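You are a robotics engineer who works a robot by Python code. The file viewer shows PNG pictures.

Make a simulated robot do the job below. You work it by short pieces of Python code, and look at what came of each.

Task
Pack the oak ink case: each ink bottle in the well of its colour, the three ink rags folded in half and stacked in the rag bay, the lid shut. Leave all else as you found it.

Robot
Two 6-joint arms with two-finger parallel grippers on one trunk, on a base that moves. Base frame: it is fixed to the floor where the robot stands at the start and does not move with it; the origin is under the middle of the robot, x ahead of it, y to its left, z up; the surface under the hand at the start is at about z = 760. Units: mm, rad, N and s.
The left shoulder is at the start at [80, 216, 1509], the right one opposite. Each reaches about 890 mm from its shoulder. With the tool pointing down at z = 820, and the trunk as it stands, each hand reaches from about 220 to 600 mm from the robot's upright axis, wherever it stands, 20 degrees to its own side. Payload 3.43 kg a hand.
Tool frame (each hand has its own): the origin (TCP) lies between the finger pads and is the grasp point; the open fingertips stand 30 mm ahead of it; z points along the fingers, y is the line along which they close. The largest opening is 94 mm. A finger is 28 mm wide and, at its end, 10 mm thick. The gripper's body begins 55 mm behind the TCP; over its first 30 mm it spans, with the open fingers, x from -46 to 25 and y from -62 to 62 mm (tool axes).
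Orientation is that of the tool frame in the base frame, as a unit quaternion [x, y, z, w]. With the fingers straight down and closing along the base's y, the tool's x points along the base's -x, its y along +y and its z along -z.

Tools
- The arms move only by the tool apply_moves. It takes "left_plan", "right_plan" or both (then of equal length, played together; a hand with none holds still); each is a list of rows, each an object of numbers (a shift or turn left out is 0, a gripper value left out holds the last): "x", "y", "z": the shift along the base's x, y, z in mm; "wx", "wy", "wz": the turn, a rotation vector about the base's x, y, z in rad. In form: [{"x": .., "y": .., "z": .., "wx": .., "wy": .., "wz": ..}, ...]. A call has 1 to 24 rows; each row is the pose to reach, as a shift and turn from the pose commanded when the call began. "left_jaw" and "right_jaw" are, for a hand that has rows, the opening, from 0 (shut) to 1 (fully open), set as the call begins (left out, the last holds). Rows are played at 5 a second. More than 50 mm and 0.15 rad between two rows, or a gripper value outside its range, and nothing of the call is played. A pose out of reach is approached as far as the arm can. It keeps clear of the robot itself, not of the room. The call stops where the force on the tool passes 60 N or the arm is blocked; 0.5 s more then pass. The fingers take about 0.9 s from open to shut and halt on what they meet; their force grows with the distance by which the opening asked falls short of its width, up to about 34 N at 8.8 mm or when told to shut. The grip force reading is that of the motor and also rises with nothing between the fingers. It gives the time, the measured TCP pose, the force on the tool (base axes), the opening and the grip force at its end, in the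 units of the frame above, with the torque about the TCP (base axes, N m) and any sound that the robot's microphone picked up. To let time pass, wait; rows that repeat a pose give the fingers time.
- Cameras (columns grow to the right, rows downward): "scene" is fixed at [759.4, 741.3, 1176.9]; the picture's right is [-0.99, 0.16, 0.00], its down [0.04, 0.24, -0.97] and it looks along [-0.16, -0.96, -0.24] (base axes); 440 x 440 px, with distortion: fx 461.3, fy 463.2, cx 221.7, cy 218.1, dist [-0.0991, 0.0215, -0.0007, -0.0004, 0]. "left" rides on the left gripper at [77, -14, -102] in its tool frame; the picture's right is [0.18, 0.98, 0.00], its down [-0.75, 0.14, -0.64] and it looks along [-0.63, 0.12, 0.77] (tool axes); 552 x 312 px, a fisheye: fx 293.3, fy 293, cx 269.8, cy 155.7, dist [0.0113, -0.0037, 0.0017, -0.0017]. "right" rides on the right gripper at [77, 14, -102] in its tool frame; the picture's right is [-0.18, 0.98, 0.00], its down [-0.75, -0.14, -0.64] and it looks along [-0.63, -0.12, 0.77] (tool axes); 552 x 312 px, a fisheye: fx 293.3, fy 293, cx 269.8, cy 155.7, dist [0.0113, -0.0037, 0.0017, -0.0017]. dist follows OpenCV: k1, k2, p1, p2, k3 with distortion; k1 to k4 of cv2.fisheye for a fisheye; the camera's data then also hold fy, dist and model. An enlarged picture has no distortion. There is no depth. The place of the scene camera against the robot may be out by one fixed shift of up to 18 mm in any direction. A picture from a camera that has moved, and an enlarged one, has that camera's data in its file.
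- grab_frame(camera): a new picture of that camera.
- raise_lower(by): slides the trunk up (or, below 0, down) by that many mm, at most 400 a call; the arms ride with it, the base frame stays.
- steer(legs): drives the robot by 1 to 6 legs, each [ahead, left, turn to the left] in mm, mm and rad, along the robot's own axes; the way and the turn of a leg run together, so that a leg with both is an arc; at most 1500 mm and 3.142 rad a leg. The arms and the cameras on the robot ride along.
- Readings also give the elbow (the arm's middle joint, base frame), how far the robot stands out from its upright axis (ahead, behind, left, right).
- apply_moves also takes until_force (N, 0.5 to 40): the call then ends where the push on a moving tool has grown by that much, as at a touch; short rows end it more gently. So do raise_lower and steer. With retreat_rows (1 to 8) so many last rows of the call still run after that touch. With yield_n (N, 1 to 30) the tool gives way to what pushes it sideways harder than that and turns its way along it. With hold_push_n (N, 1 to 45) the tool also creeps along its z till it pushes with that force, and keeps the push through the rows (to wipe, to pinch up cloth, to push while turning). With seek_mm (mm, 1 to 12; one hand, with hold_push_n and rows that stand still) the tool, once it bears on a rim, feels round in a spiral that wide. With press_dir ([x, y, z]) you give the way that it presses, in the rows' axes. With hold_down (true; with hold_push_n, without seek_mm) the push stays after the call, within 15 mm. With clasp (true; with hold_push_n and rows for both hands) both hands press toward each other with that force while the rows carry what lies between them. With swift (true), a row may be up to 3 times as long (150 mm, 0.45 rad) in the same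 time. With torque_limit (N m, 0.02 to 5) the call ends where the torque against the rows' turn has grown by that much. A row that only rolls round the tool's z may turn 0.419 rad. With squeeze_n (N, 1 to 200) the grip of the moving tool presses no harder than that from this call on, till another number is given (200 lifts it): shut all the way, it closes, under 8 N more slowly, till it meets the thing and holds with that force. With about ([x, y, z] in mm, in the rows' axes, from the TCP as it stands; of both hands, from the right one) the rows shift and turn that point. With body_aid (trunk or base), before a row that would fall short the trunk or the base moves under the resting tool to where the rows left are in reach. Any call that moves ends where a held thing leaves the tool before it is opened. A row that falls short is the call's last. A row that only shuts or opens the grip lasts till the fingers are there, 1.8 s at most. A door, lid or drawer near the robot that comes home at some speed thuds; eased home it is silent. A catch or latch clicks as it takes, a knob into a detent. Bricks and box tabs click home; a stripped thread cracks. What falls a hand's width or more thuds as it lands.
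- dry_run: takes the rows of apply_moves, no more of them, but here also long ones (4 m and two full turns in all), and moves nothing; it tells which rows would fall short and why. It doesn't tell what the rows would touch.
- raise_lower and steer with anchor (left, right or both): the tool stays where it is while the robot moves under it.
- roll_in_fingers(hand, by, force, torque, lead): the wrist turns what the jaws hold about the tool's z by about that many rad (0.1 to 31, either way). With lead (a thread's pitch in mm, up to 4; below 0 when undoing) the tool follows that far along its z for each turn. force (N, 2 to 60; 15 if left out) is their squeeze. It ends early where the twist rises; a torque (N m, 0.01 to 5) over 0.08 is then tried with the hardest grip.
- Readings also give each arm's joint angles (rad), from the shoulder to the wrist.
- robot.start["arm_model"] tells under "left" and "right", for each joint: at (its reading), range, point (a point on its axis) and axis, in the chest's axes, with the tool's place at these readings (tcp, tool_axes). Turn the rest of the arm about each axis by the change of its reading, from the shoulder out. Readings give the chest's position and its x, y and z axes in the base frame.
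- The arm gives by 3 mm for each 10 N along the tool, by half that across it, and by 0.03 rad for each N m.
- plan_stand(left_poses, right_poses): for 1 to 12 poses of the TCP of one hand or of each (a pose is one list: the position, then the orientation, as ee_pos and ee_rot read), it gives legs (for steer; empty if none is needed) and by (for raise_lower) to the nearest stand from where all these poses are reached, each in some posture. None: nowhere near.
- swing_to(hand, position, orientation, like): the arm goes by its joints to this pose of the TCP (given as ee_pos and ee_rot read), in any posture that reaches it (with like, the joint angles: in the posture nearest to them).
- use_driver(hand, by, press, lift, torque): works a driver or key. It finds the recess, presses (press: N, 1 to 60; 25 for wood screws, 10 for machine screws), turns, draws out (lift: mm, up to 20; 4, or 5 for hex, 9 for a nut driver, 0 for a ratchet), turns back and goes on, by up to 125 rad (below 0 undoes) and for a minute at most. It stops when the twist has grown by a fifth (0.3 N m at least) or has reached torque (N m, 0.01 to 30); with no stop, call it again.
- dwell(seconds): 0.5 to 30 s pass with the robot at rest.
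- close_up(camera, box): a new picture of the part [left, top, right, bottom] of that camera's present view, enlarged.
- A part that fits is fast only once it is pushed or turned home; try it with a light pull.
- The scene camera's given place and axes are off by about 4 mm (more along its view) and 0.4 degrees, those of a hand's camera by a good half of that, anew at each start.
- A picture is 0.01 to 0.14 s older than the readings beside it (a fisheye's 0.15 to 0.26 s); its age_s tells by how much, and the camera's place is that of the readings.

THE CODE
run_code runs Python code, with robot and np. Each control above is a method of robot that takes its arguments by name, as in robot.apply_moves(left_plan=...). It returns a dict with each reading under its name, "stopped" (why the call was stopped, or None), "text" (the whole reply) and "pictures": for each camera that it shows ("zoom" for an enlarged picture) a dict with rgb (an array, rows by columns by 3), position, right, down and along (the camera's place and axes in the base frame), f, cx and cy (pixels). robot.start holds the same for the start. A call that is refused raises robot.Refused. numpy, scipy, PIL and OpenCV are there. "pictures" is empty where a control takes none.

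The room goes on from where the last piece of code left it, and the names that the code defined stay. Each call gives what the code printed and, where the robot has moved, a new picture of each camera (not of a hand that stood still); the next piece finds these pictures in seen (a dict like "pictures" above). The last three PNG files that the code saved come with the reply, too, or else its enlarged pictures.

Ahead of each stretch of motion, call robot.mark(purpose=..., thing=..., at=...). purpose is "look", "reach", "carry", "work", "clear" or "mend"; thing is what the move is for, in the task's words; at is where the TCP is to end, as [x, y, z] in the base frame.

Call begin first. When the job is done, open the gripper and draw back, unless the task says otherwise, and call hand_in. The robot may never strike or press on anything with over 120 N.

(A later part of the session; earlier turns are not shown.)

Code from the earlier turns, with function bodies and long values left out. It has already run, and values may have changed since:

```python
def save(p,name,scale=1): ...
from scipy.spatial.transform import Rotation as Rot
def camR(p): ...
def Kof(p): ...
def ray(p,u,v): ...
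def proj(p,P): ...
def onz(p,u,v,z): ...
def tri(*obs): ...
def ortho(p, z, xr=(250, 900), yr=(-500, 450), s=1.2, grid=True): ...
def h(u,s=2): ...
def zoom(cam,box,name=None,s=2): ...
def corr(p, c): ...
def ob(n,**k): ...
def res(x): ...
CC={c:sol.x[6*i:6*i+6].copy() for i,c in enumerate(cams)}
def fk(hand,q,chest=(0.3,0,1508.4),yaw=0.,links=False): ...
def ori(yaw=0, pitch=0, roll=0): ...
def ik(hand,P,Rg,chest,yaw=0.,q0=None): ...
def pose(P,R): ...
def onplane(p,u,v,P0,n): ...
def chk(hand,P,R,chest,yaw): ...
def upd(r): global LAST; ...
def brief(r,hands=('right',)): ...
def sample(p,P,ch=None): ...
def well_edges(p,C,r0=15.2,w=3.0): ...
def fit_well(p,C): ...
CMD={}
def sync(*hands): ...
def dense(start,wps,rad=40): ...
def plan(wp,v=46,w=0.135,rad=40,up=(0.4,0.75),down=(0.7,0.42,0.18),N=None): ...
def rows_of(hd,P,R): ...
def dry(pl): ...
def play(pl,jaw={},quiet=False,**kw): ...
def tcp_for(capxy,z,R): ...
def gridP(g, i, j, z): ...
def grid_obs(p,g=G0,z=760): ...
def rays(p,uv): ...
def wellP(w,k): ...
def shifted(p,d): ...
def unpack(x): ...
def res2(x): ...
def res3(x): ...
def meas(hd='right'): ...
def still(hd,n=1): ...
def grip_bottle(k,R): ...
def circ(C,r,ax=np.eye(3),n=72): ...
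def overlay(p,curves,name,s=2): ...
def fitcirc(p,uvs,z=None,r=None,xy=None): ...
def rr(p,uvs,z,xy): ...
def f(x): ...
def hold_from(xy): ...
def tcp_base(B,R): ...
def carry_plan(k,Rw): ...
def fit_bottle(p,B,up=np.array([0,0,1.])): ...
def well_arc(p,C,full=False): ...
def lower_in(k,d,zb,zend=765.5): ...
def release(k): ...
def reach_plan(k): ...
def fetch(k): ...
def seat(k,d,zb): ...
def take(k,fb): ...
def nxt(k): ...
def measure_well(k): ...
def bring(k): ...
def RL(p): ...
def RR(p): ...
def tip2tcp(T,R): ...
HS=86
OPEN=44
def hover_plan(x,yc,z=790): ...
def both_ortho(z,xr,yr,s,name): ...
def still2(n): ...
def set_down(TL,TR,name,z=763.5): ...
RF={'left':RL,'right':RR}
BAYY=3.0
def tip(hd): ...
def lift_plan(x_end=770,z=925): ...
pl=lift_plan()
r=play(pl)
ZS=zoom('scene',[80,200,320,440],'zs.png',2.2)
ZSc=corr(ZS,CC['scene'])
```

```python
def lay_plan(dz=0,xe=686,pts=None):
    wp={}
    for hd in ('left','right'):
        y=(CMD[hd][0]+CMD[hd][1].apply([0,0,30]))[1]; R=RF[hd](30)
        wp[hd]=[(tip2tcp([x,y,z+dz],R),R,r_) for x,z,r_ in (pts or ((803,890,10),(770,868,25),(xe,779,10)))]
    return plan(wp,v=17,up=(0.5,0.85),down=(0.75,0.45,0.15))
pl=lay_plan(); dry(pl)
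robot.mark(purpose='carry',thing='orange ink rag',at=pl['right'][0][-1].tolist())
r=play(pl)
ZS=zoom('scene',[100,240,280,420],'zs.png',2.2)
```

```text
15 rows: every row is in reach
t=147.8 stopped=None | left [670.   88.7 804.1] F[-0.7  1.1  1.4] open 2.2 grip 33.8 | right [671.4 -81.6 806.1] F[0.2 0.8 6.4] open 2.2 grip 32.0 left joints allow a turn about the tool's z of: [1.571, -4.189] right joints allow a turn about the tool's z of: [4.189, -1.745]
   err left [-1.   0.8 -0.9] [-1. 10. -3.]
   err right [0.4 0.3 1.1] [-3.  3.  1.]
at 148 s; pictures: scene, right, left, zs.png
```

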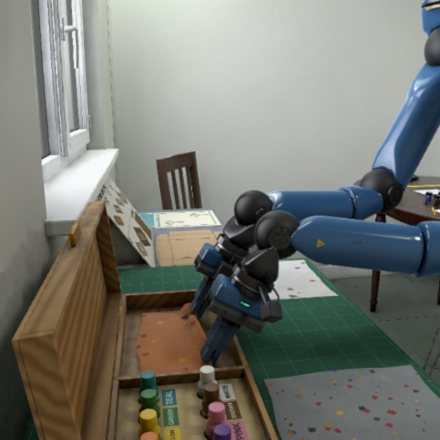

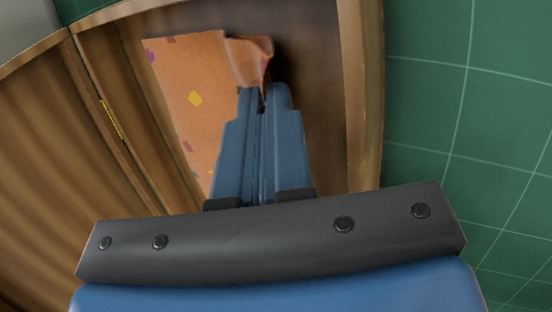

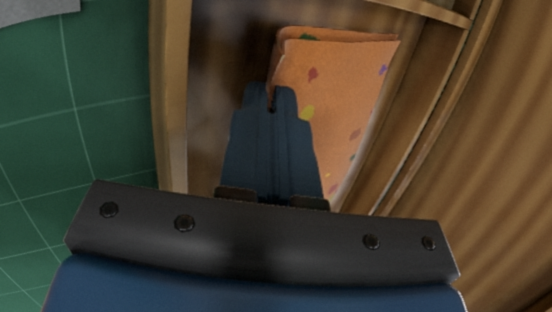

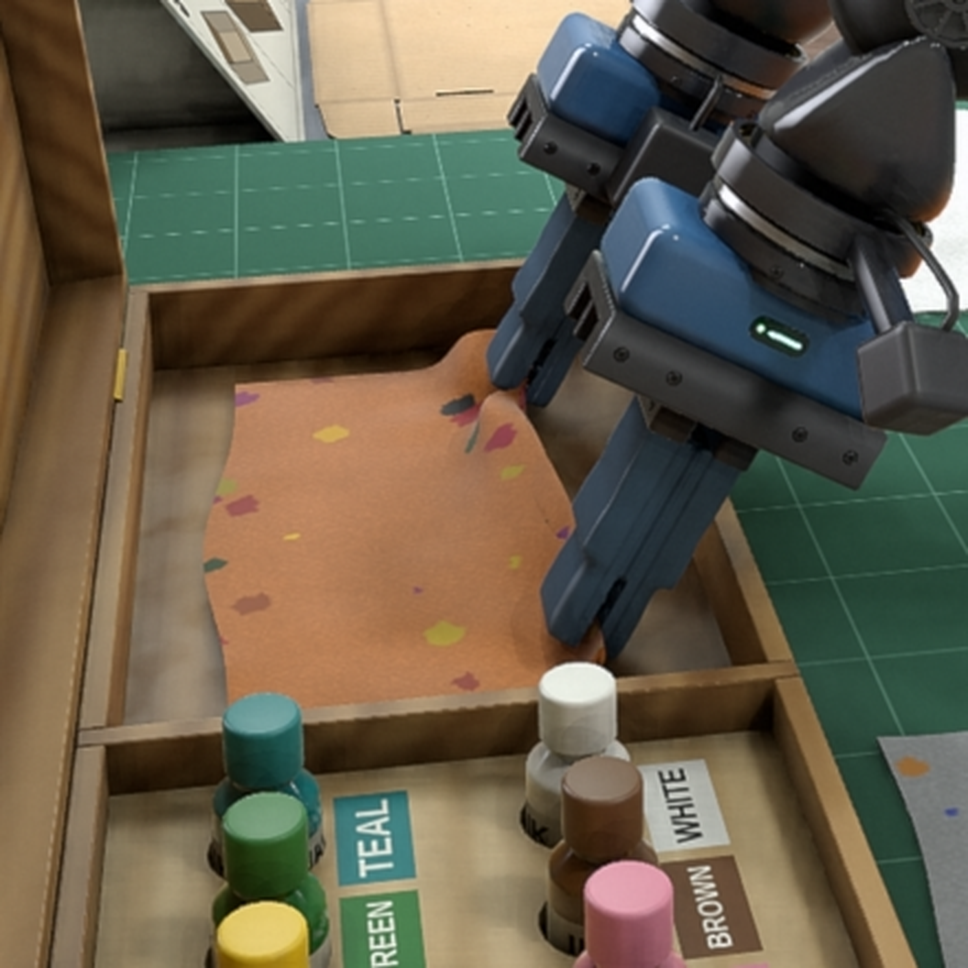

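```python
def let_go(name,o=15):
    robot.mark(purpose='clear',thing=name,at=CMD['right'][0].tolist())
    return play(still2(1),jaw={'left':o,'right':o})
def out_and_hover(x,yc,z=792):
    wp={}
    for hd,sg in (('left',1),('right',-1)):
        P,R=CMD[hd]; a=P-R.apply([0,0,68]); T=tip2tcp([x,yc+sg*HS,z],RF[hd](0))
        m=a*0.45+T*0.55; m[2]=a[2]-8
        wp[hd]=[(a,R,20),(m,RF[hd](12),60),(T,RF[hd](0))]
    return plan(wp,v=42,up=(0.3,0.6))
let_go('orange ink rag')
pl=out_and_hover(479,260); dry(pl)
robot.mark(purpose='reach',thing='grey ink rag',at=pl['right'][0][-1].tolist())
r=play(pl)
ZS=zoom('scene',[100,270,260,400],'zs.png',2.2)
PP=both_ortho(762,(320,640),(100,420),2.2,'o.png')
```

```text
t=148.7 stopped=None | left [670.4  88.6 804.5] F[-1.7  0.4 -0.3] open 15.3 grip 0.1 | right [671.3 -82.7 805.5] F[0.4 0.1 5.1] open 15.3 grip 0.1 left joints allow a turn about the tool's z of: [1.571, -4.189] right joints allow a turn about the tool's z of: [4.189, -1.745]
   err left [-0.6  0.7 -0.5] [-1. 10. -3.]
   err right [ 0.3 -0.8  0.5] [-3.  3.  1.]
13 rows: every row is in reach
t=151.8 stopped=None | left [478.2 346.5 821.6] F[-3.4 -1.4  0.1] open 15.3 grip 0.0 | right [478.9 173.4 822. ] F[-0.5 -0.1  2.9] open 15.3 grip 0.0 left joints allow a turn about the tool's z of: [1.047, -4.887] right joints allow a turn about the tool's z of: [3.665, -2.094]
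   err left [-0.8  0.5 -0.4] [-3.  6.  3.]
   err right [-0.1 -0.6  0. ] [-1. -4. -1.]
at 152 s; pictures: scene, right, left, zs.png, o.png
```

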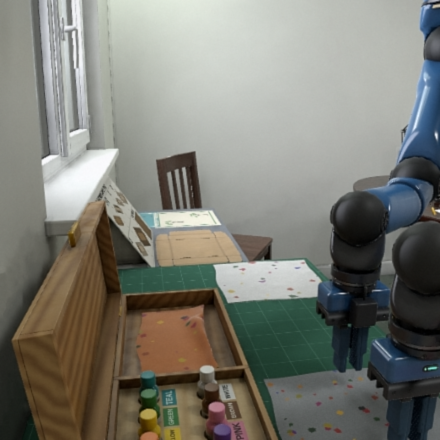

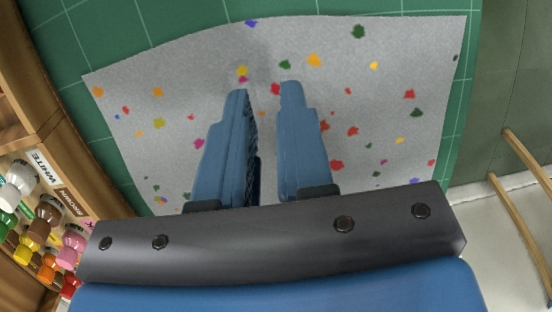

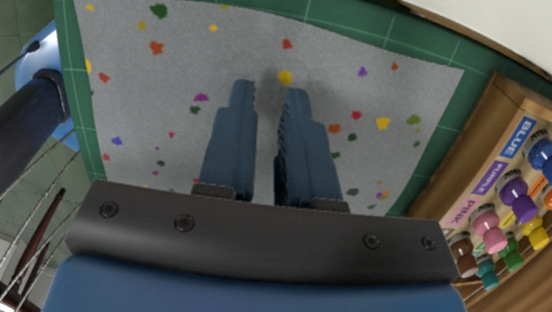

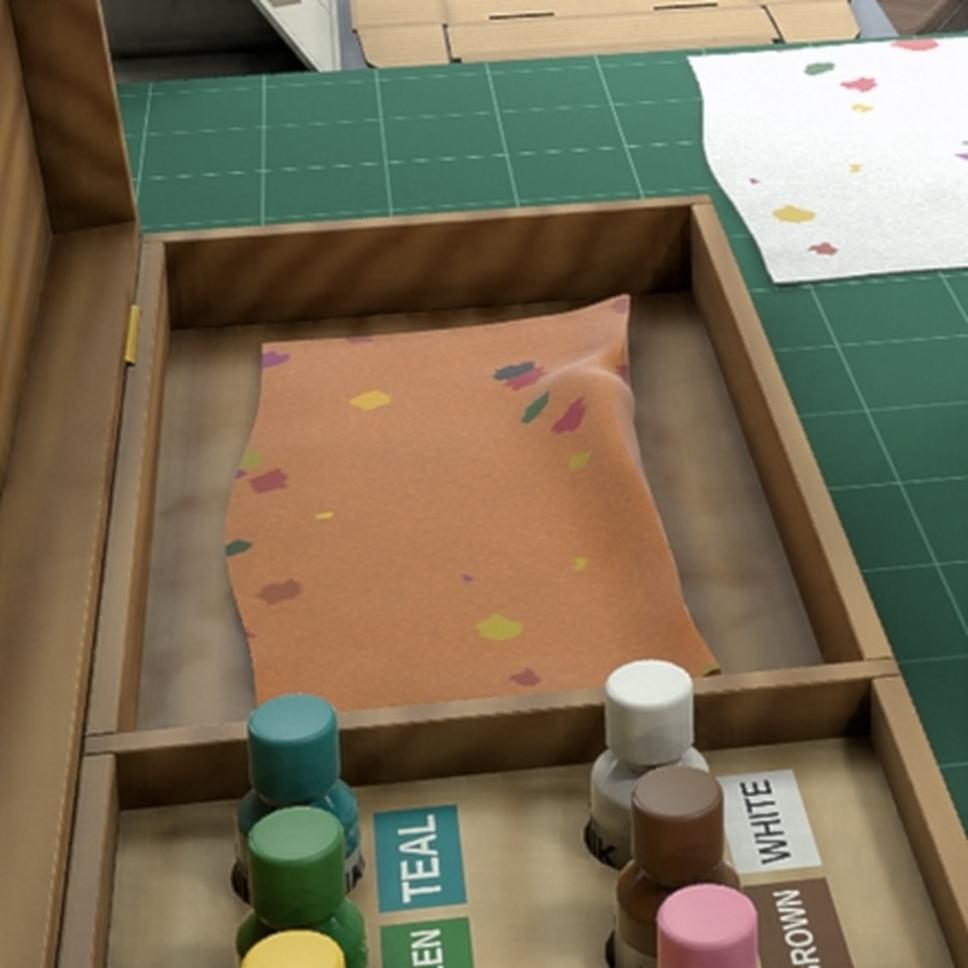

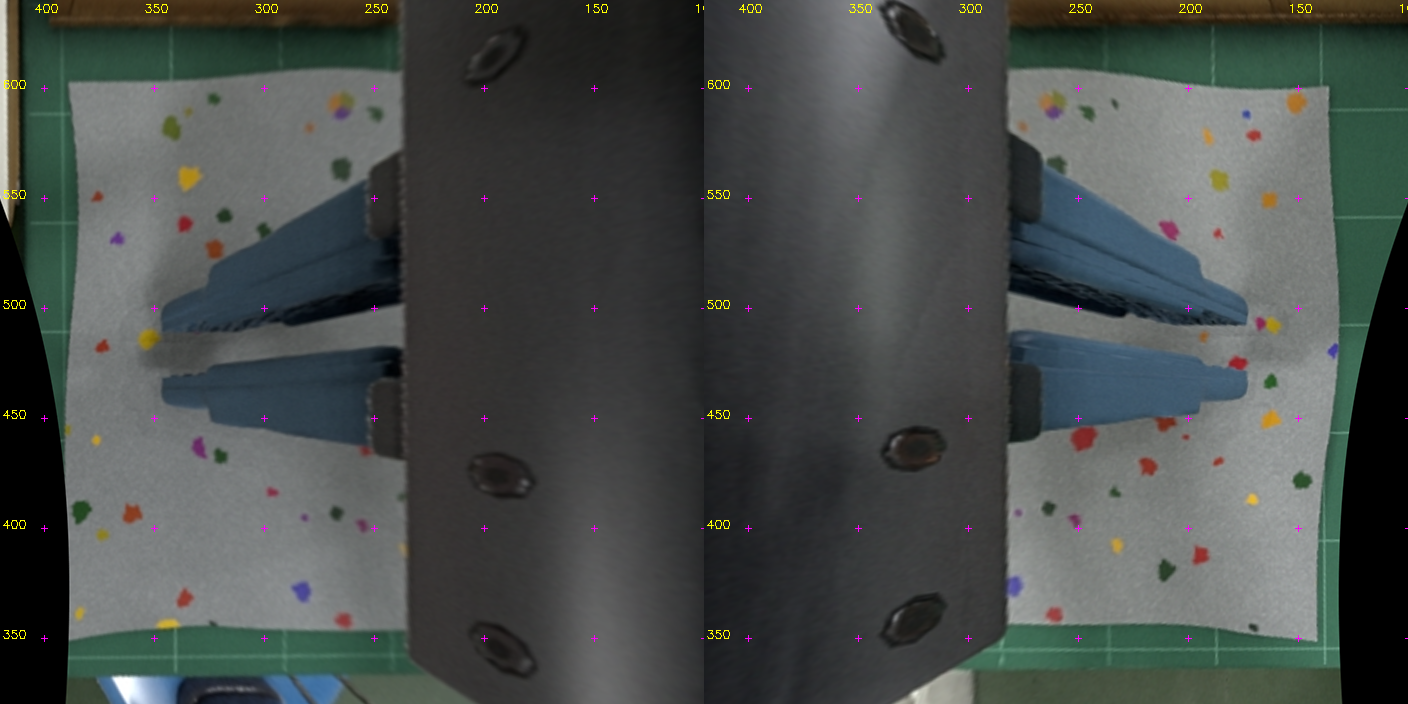

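```python
ZK=zoom('scene',[170,296,220,346],'zk.png',2.2)
ZS=zoom('scene',[115,280,245,390]); ZSc=corr(ZS,CC['scene'])
save(ortho(ZSc,771,(620,840),(-170,170),3),'o.png')
ZR=zoom('right',[0,0,130,170],'zr.png',1.5)
```

```text
at 152 s; pictures: zk.png, o.png, zr.png
```

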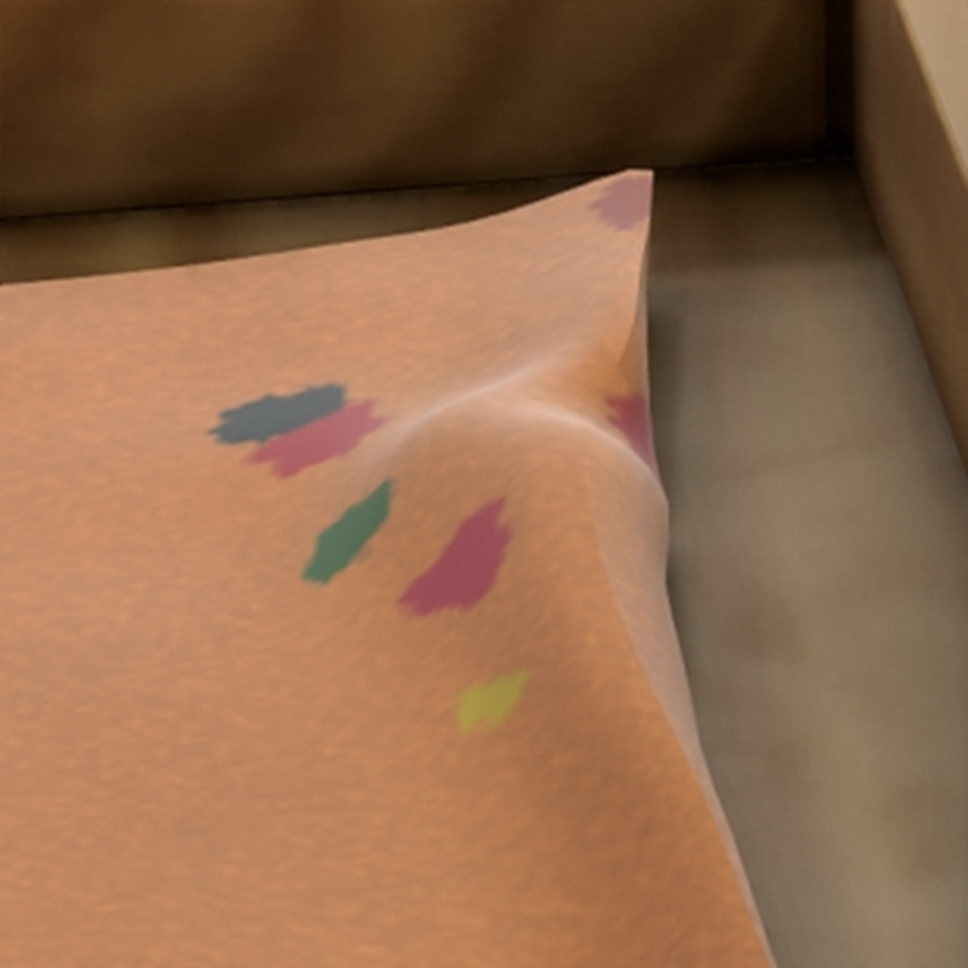

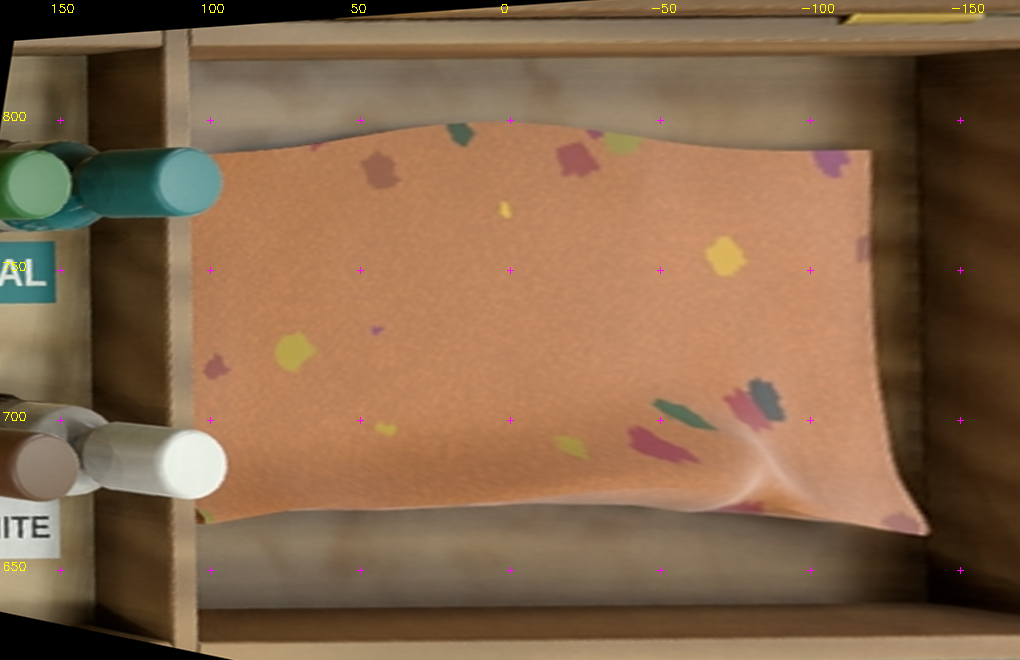

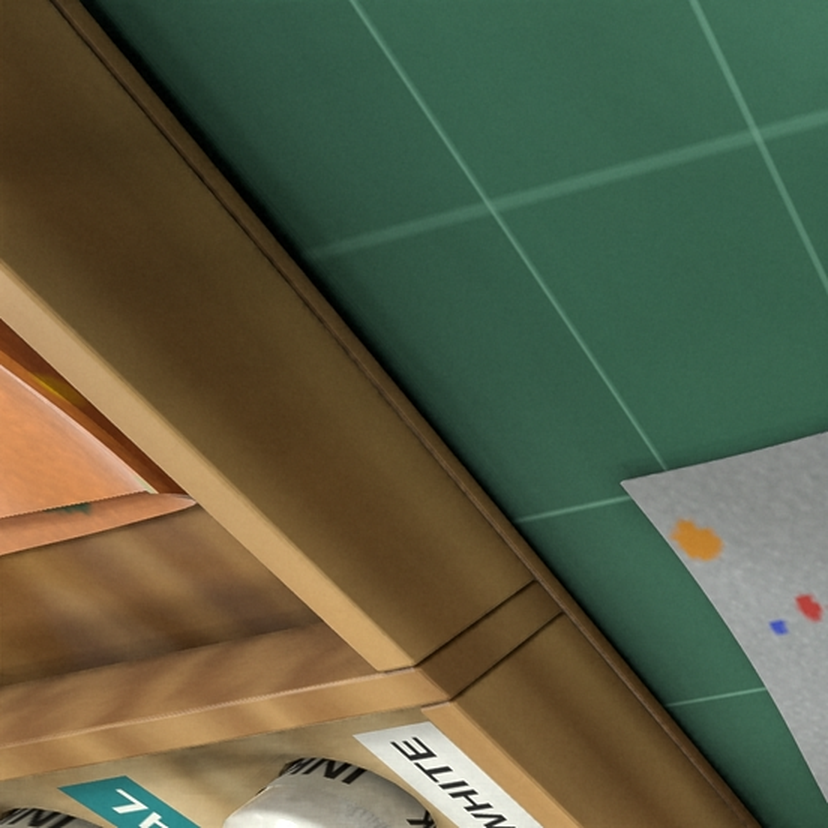

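```python
def set_down(TL,TR,name,z=763.0):
    tg={}
    for hd,T,R in (('left',TL,RL(0)),('right',TR,RR(0))):
        e=meas(hd)[0]-CMD[hd][0]; tg[hd]=[(tip2tcp([T[0],T[1],z],R)-e,R)]
    robot.mark(purpose='reach',thing=name,at=tg['right'][0][0].tolist())
    return play(plan(tg,v=12,up=(0.6,),down=(0.6,0.25)),jaw={'left':OPEN,'right':OPEN},squeeze_n=200)
def pinch(name):
    robot.mark(purpose='work',thing=name,at=CMD['right'][0].tolist())
    r=play(still2(3),hold_push_n=7)
    assert all(r[hd+'_opening']>41 and r[hd+'_ee_pos'][2]<792.6 for hd in ('left','right'))
    return play(still2(4),jaw={'left':0,'right':0},hold_push_n=7)
set_down((481,349),(475.5,177),'grey ink rag'); r=pinch('grey ink rag')
PP=both_ortho(762,(320,640),(100,420),2.2,'o.png')
```

```text
t=153.1 stopped=None | left [481.  348.9 792.7] F[-3.9 -0.7  2.1] open 44.2 grip 0.1 | right [475.5 177.7 793.2] F[ 0.7 -0.6  3.4] open 44.2 grip 0.0 left joints allow a turn about the tool's z of: [1.047, -4.887] right joints allow a turn about the tool's z of: [3.665, -2.094]
   err left [-0.8  0.4 -0.7] [-1.  7.  3.]
   err right [-0.1  0.1  0.2] [-1. -4. -1.]
t=154.1 stopped=None | left [480.3 348.9 791.5] F[-3.5 -0.1  6.4] open 44.2 grip 0.0 | right [475.6 177.3 791.5] F[ 0.8 -0.9  6.4] open 44.2 grip 0.0 left joints allow a turn about the tool's z of: [1.047, -4.887] right joints allow a turn about the tool's z of: [3.665, -2.094]
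   err left [-1.5  0.4 -1.9] [-0.  3.  3.]
   err right [ 0.  -0.3 -1.5] [-1. -4. -1.]
t=159.9 stopped=None | left [481.6 349.3 791.4] F[-1.4 -0.8  7.4] open 0.0 grip 26.7 | right [475.8 178.  791.6] F[0.6 2.3 6.8] open 2.7 grip 8.3 left joints allow a turn about the tool's z of: [1.047, -4.887] right joints allow a turn about the tool's z of: [3.665, -2.094]
   err left [ 1.3  0.4 -0.1] [ 1.  1. -6.]
   err right [0.2 0.7 0.1] [6. 3. 1.]
at 160 s; pictures: scene, right, left, o.png
```

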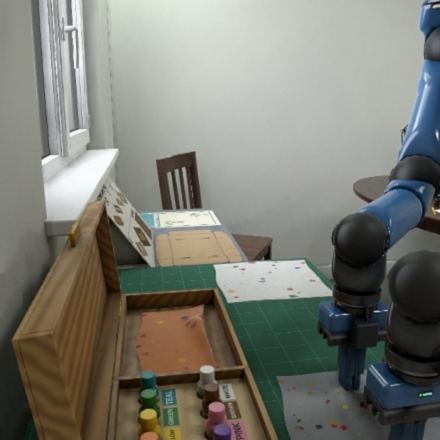

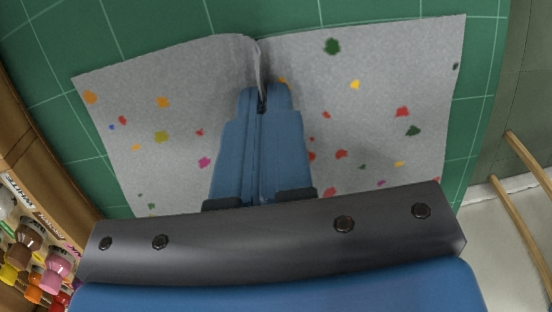

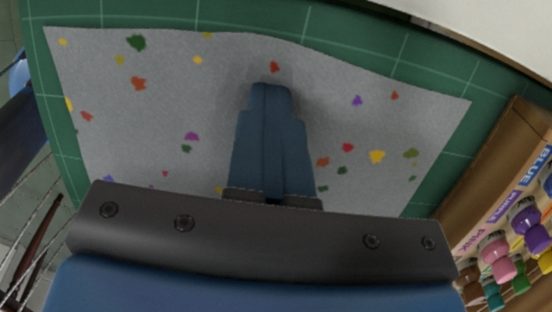

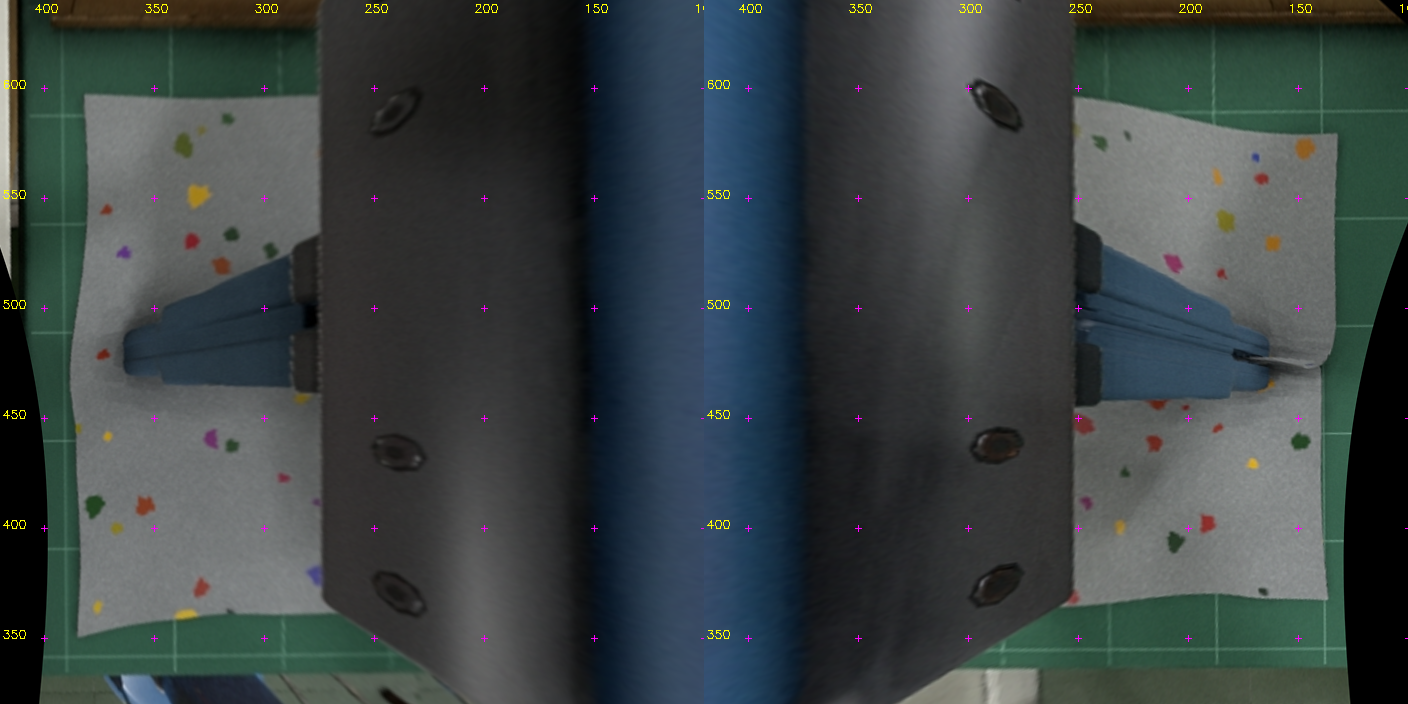

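```python
for hd in CMD: CMD[hd]=(CMD[hd][0]+[0,0,-2.],CMD[hd][1])
robot.mark(purpose='mend',thing='grey ink rag',at=[479.5,346,791.5])
r=play(still('right'),jaw={'right':0},squeeze_n=30)
P,R=CMD['left']
r=play({'left':(np.array([P+[0,0,7],P+[-1,-1,11]]),Rot.concatenate([R,R]))})
T=tip2tcp([479.8,346,763.5],RL(0)); P,R=CMD['left']
r=play({'left':(np.array([P+(T-P)*f for f in (0.1,0.3,0.65,1)]),Rot.concatenate([R,R,RL(0),RL(0)]))},jaw={'left':46})
r=play(still('left',3),hold_push_n=10)
zoom('left',[170,0,370,200],'zl0.png',1.3)
r=play(still('left',4),jaw={'left':0},hold_push_n=10)
zoom('left',[170,0,370,200],'zl.png',1.3)
PP=both_ortho(762,(320,640),(100,420),2.2,'o.png')
```

```text
t=160.5 stopped=None | right [475.9 178.1 791.6] F[0.3 1.9 7.6] open 2.2 grip 33.6 right joints allow a turn about the tool's z of: [3.665, -2.094]
   err right [0.1 0.1 2. ] [-6. -0. -0.]
t=161.5 stopped=None | left [479.4 348.1 799.6] F[-1.2 -0.3 -0.3] open 0.0 grip 26.5 left joints allow a turn about the tool's z of: [1.047, -4.887]
   err left [-1.2 -0.2 -0.8] [-1.  7.  3.]
t=163.4 stopped=None | left [478.4 345.3 793.4] F[-2.7 -0.1  3.2] open 45.8 grip 0.5 left joints allow a turn about the tool's z of: [1.047, -4.887]
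   err left [-1.4 -0.7 -0.1] [-0. 11. -0.]
t=164.2 stopped=None | left [478.9 345.1 791.7] F[-3.5 -0.4  8.9] open 45.8 grip 0.1 left joints allow a turn about the tool's z of: [1.047, -4.887]
   err left [-0.9 -0.9 -1.8] [-1.  7. -0.]
t=170.1 stopped=None | left [479.  345.8 791.5] F[-5.  -1.9 12. ] open 2.7 grip 8.7 left joints allow a turn about the tool's z of: [1.047, -4.887]
   err left [ 0.1  0.7 -0.2] [ 0. -3.  6.]
at 170 s; pictures: scene, left, zl0.png, zl.png, o.png
```

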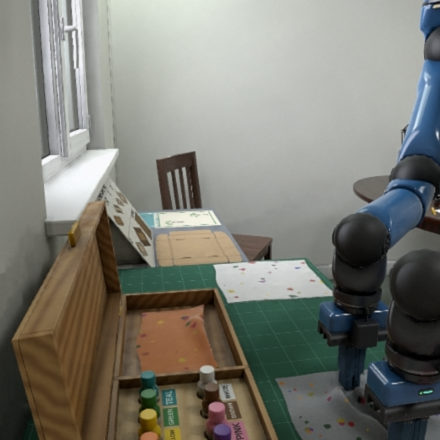

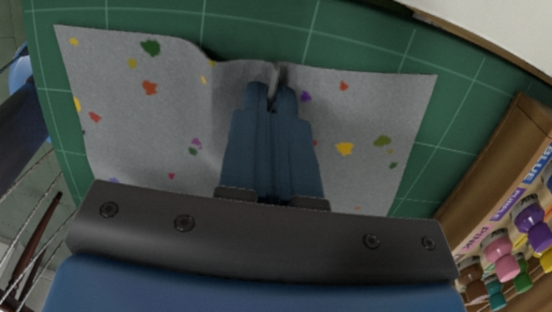

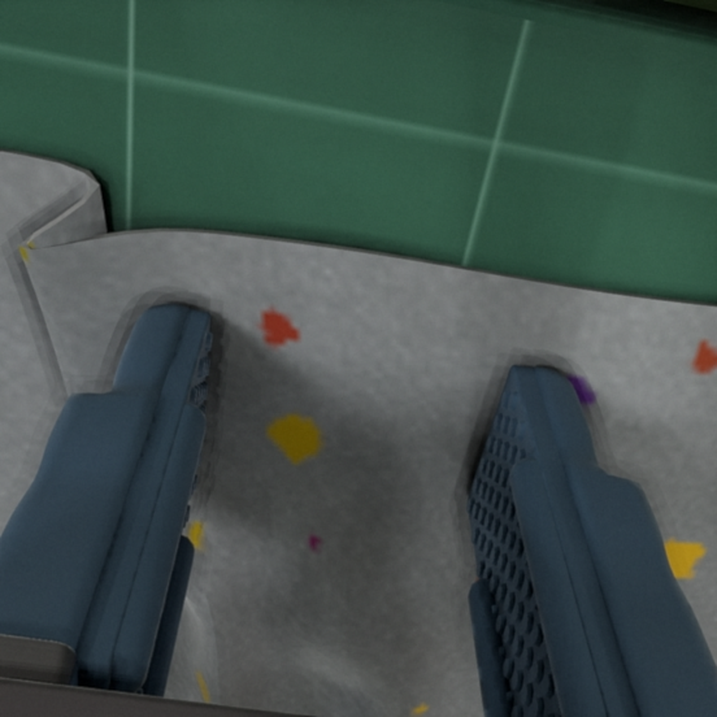

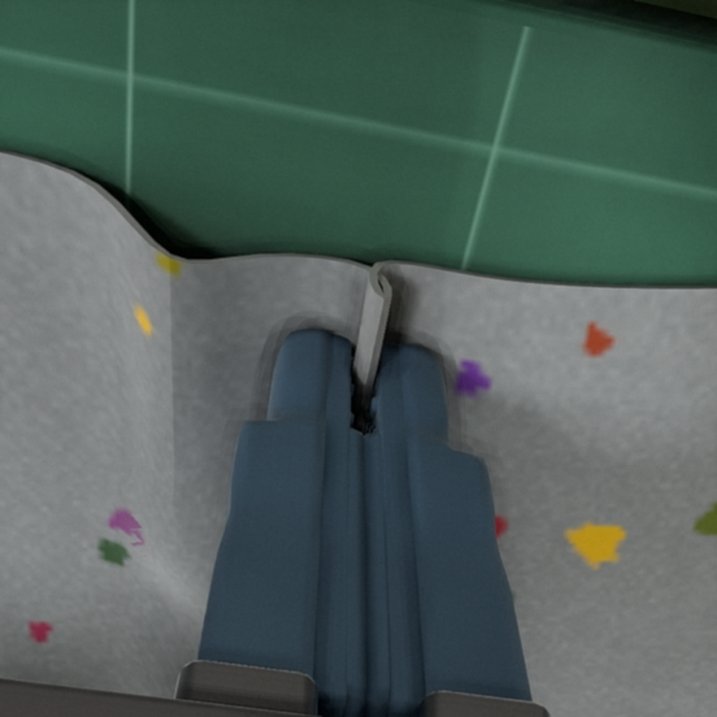

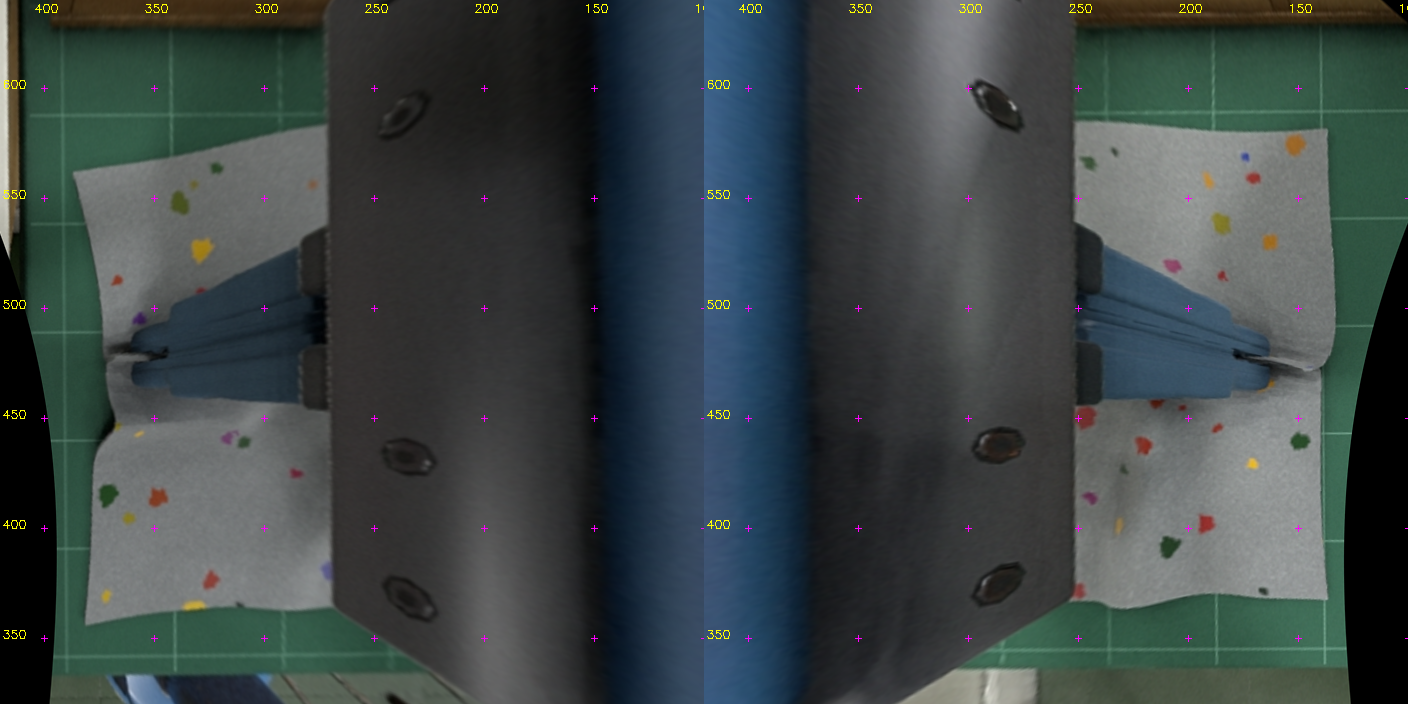

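```python
robot.mark(purpose='mend',thing='grey ink rag',at=[565,345,792])
CMD['left']=(CMD['left'][0]+[0,0,-3.],CMD['left'][1]); P,R=CMD['left']; R=RL(0)
play({'left':(np.array([P+[3,0,4],P+[8,0,5]]),Rot.concatenate([R,R]))},quiet=True)
play(still('left'),jaw={'left':12},quiet=True)
P=CMD['left'][0]
r=play(plan({'left':[([P[0],P[1],822],R,12),([543,345,820],R,14),([543,345,794],R)]},v=22,up=(0.5,),down=(0.6,0.25)))
def left_ortho(name='o.png'):
    p=corr(robot.grab_frame(camera='left')['pictures']['left'],CC['left']); save(ortho(p,762,(320,640),(240,420),2.6),name); return p
left_ortho();
```

```text
t=173.6 stopped=None | left [542.8 344.9 792.4] F[-1.9 -0.6  1.7] open 11.6 grip 0.1 left joints allow a turn about the tool's z of: [1.047, -4.887]
   err left [-0.2 -0.1 -1.6] [-1.  7. -3.]
at 174 s; pictures: scene, left, o.png
```

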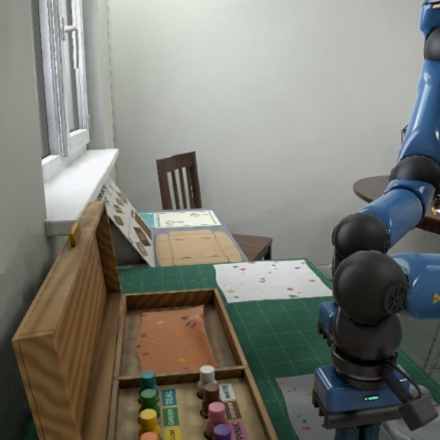

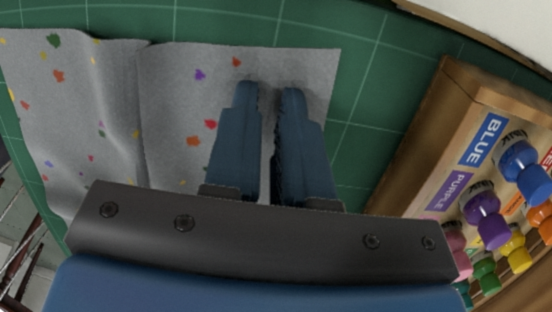

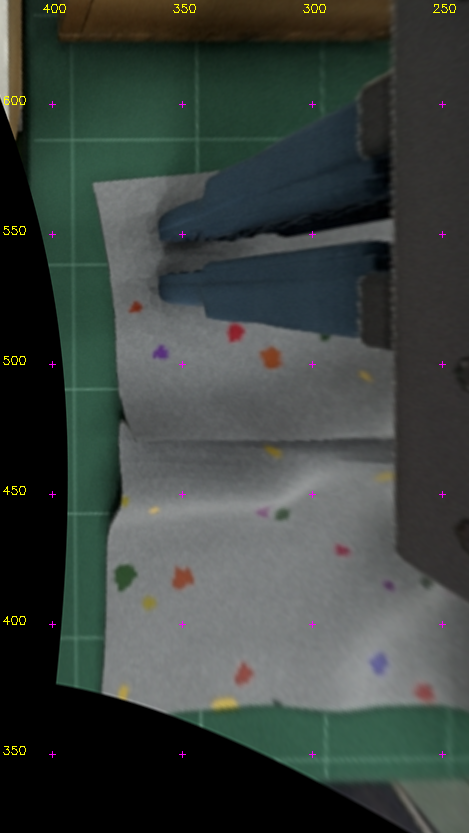

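```python
P,R=CMD['left']
fs=(0,0,0.12,0.33,0.56,0.78,0.94,1)
r=play({'left':(np.array([P+np.array([36,2,0])*f for f in fs]),Rot.concatenate([R]*len(fs)))},hold_push_n=6)
left_ortho();
```

```text
t=175.6 stopped=None | left [577.4 347.  791.6] F[-8.1 -0.6  6.3] open 11.1 grip 0.0 left joints allow a turn about the tool's z of: [1.047, -4.712]
   err left [-1.6  0.  -2.4] [-1.  4. -3.]
at 176 s; pictures: scene, left, o.png
```

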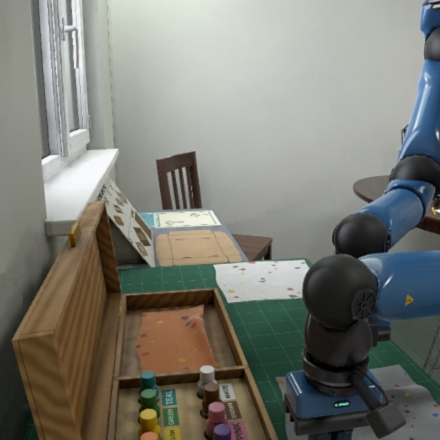

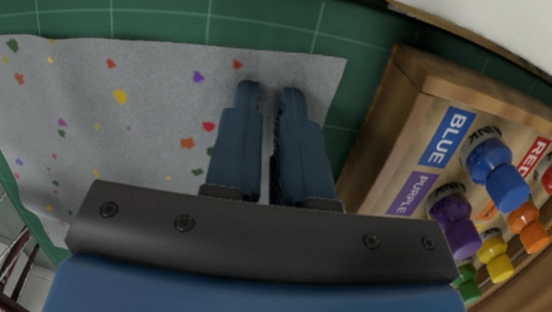

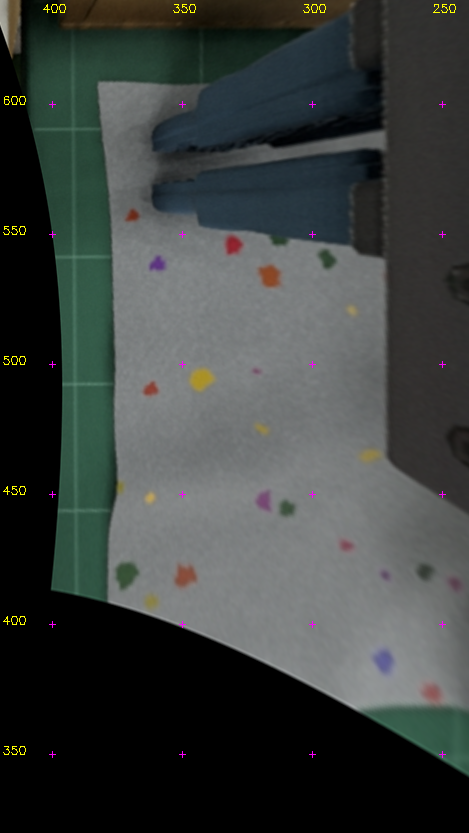

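```python
CMD['left']=(CMD['left'][0]+[3,0,-2.],CMD['left'][1]); P,R=CMD['left']; R=RL(0)
robot.mark(purpose='mend',thing='grey ink rag',at=[488,342,812])
r=play(plan({'left':[([P[0]-2,P[1],820],R,14),([489,342,816],R)]},v=26,up=(0.5,),down=(0.6,0.25,0.05)))
left_ortho();
```

```text
t=177.4 stopped=None | left [486.8 342.4 816. ] F[-2.1 -1.3  0.1] open 11.6 grip 0.1 left joints allow a turn about the tool's z of: [1.047, -4.887]
   err left [-2.2  0.4  0. ] [-3. -0. -3.]
at 177 s; pictures: scene, left, o.png
```

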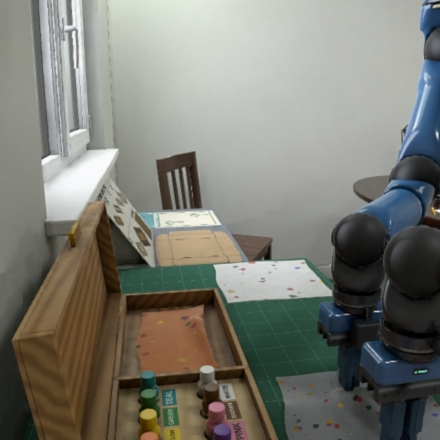

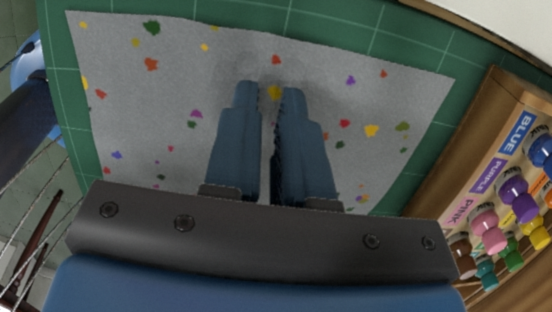

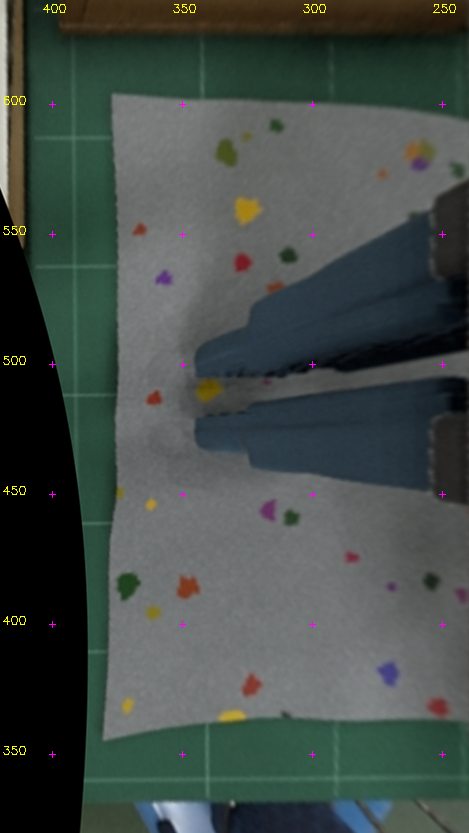

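```python
e=meas('left')[0]-CMD['left'][0]; T=tip2tcp([484.3,339,763.2],RL(0))-e; P,R=CMD['left']
robot.mark(purpose='mend',thing='grey ink rag',at=T.tolist())
fs=(0.03,0.1,0.25,0.55,0.85,1)
r=play({'left':(np.array([P+(T-P)*f for f in fs]),Rot.concatenate([R]*len(fs)))},jaw={'left':44})
r=play(still('left',3),hold_push_n=10)
p=corr(robot.grab_frame(camera='left')['pictures']['left'],CC['left']); im0=ortho(p,762,(320,640),(240,420),2.6)
r=play(still('left',4),jaw={'left':0},hold_push_n=10)
p=corr(robot.grab_frame(camera='left')['pictures']['left'],CC['left']); q=corr(robot.grab_frame(camera='right')['pictures']['right'],CC['right'])
save(np.hstack([im0,ortho(p,762,(320,640),(240,420),2.6),ortho(q,762,(320,640),(100,280),2.6)]),'o.png')
```

```text
t=179.7 stopped=None | left [484.7 338.6 793.2] F[-3.1  0.7  3.1] open 43.5 grip 0.1 left joints allow a turn about the tool's z of: [1.047, -4.887]
   err left [-1.8  0.   0. ] [-3. -0. -3.]
t=180.4 stopped=None | left [484.7 338.6 791.5] F[-5.5 -0.6  8.4] open 43.5 grip 0.0 left joints allow a turn about the tool's z of: [1.047, -4.887]
   err left [-1.8  0.  -1.7] [ 0. -3. -3.]
t=183.0 stopped=None | left [484.9 338.6 791.4] F[-4.7 -0.4 10.7] open 2.2 grip 25.3 left joints allow a turn about the tool's z of: [1.047, -4.887]
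   err left [ 0.2  0.  -0.1] [ 1. -1.  3.]
at 183 s; pictures: scene, left, o.png
```

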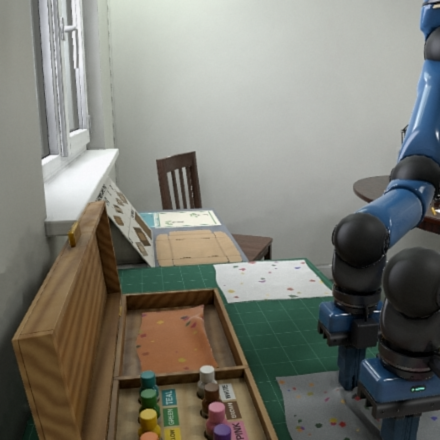

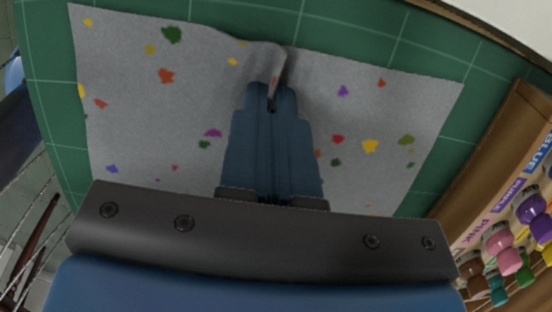

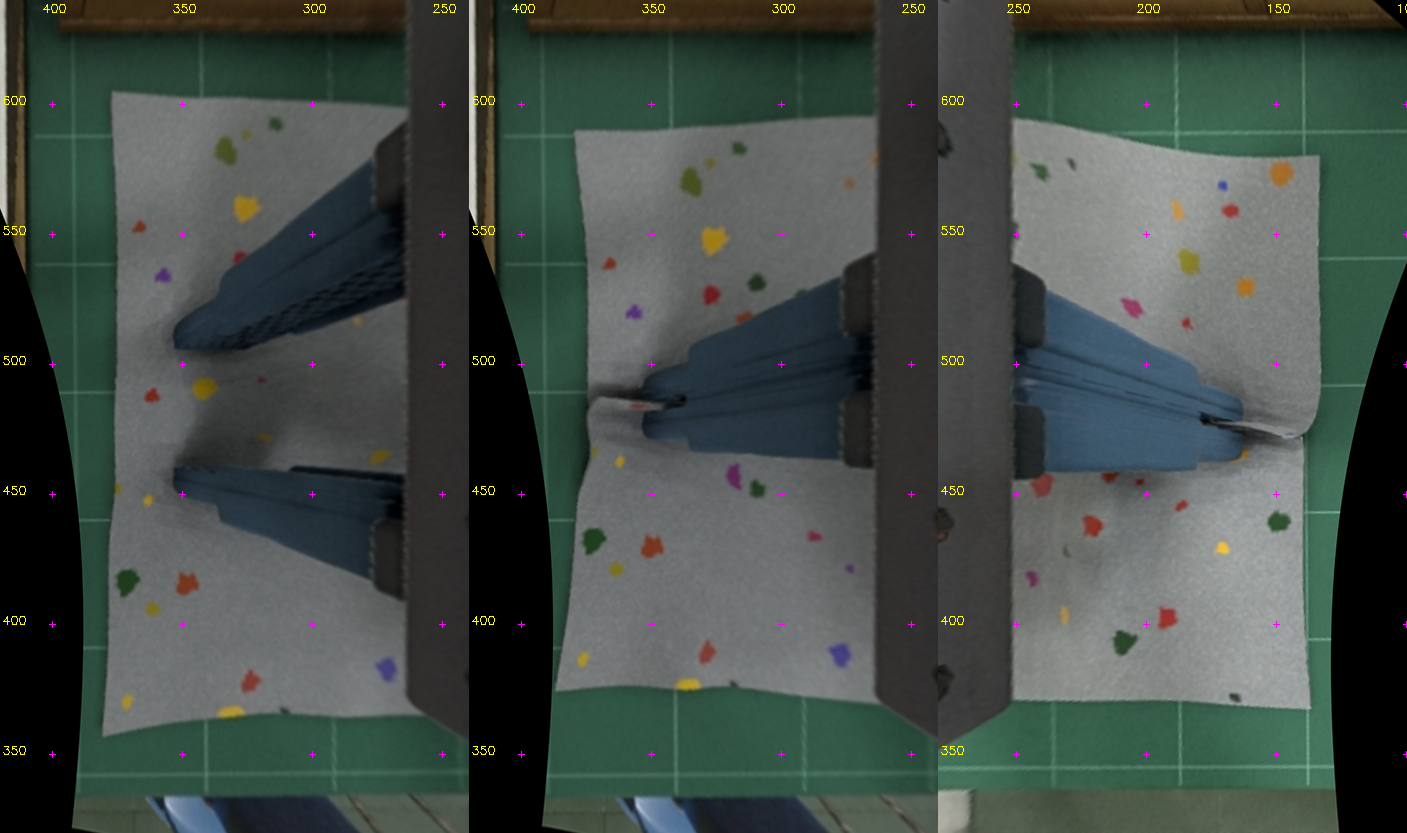

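```python
CMD['left']=(CMD['left'][0]+[0,0,-3.],CMD['left'][1])
def lift_plan(half,x_end=770,z=932):
    tl,tr=tip('left'),tip('right'); yc=(tl[1]+tr[1])/2; wp={}
    for hd,sg in (('left',1),('right',-1)):
        R=RF[hd]; ws=[(tip2tcp([495,yc+sg*half,z],R(28)),R(28),55)]
        ws.append((tip2tcp([600,BAYY+sg*half+np.sign(yc)*20,z+3],R(29)),R(29),80))
        ws.append((tip2tcp([x_end,BAYY+sg*half,z],R(30)),R(30))); wp[hd]=ws
    return plan(wp,v=36,up=(0.3,0.6,0.85),down=(0.8,0.6,0.4,0.22,0.08))
pl=lift_plan(84.5); dry(pl)
robot.mark(purpose='carry',thing='grey ink rag',at=pl['right'][0][-1].tolist())
r=play(pl)
ZS=zoom('scene',[80,200,320,440],'zs.png',2.2)
```

```text
20 rows: every row is in reach
t=187.5 stopped=None | left [755.1  87.5 956.9] F[-2.7 -1.1  0. ] open 2.2 grip 25.5 | right [755.2 -81.5 957.9] F[0.  1.4 1.6] open 2.2 grip 33.6 left joints allow a turn about the tool's z of: [1.571, -4.363] right joints allow a turn about the tool's z of: [4.189, -1.571]
   err left [ 0.1  0.  -1.1] [-3.  3.  2.]
   err right [ 0.2  0.  -0.1] [-12.   4.  -3.]
at 188 s; pictures: scene, right, left, zs.png
```

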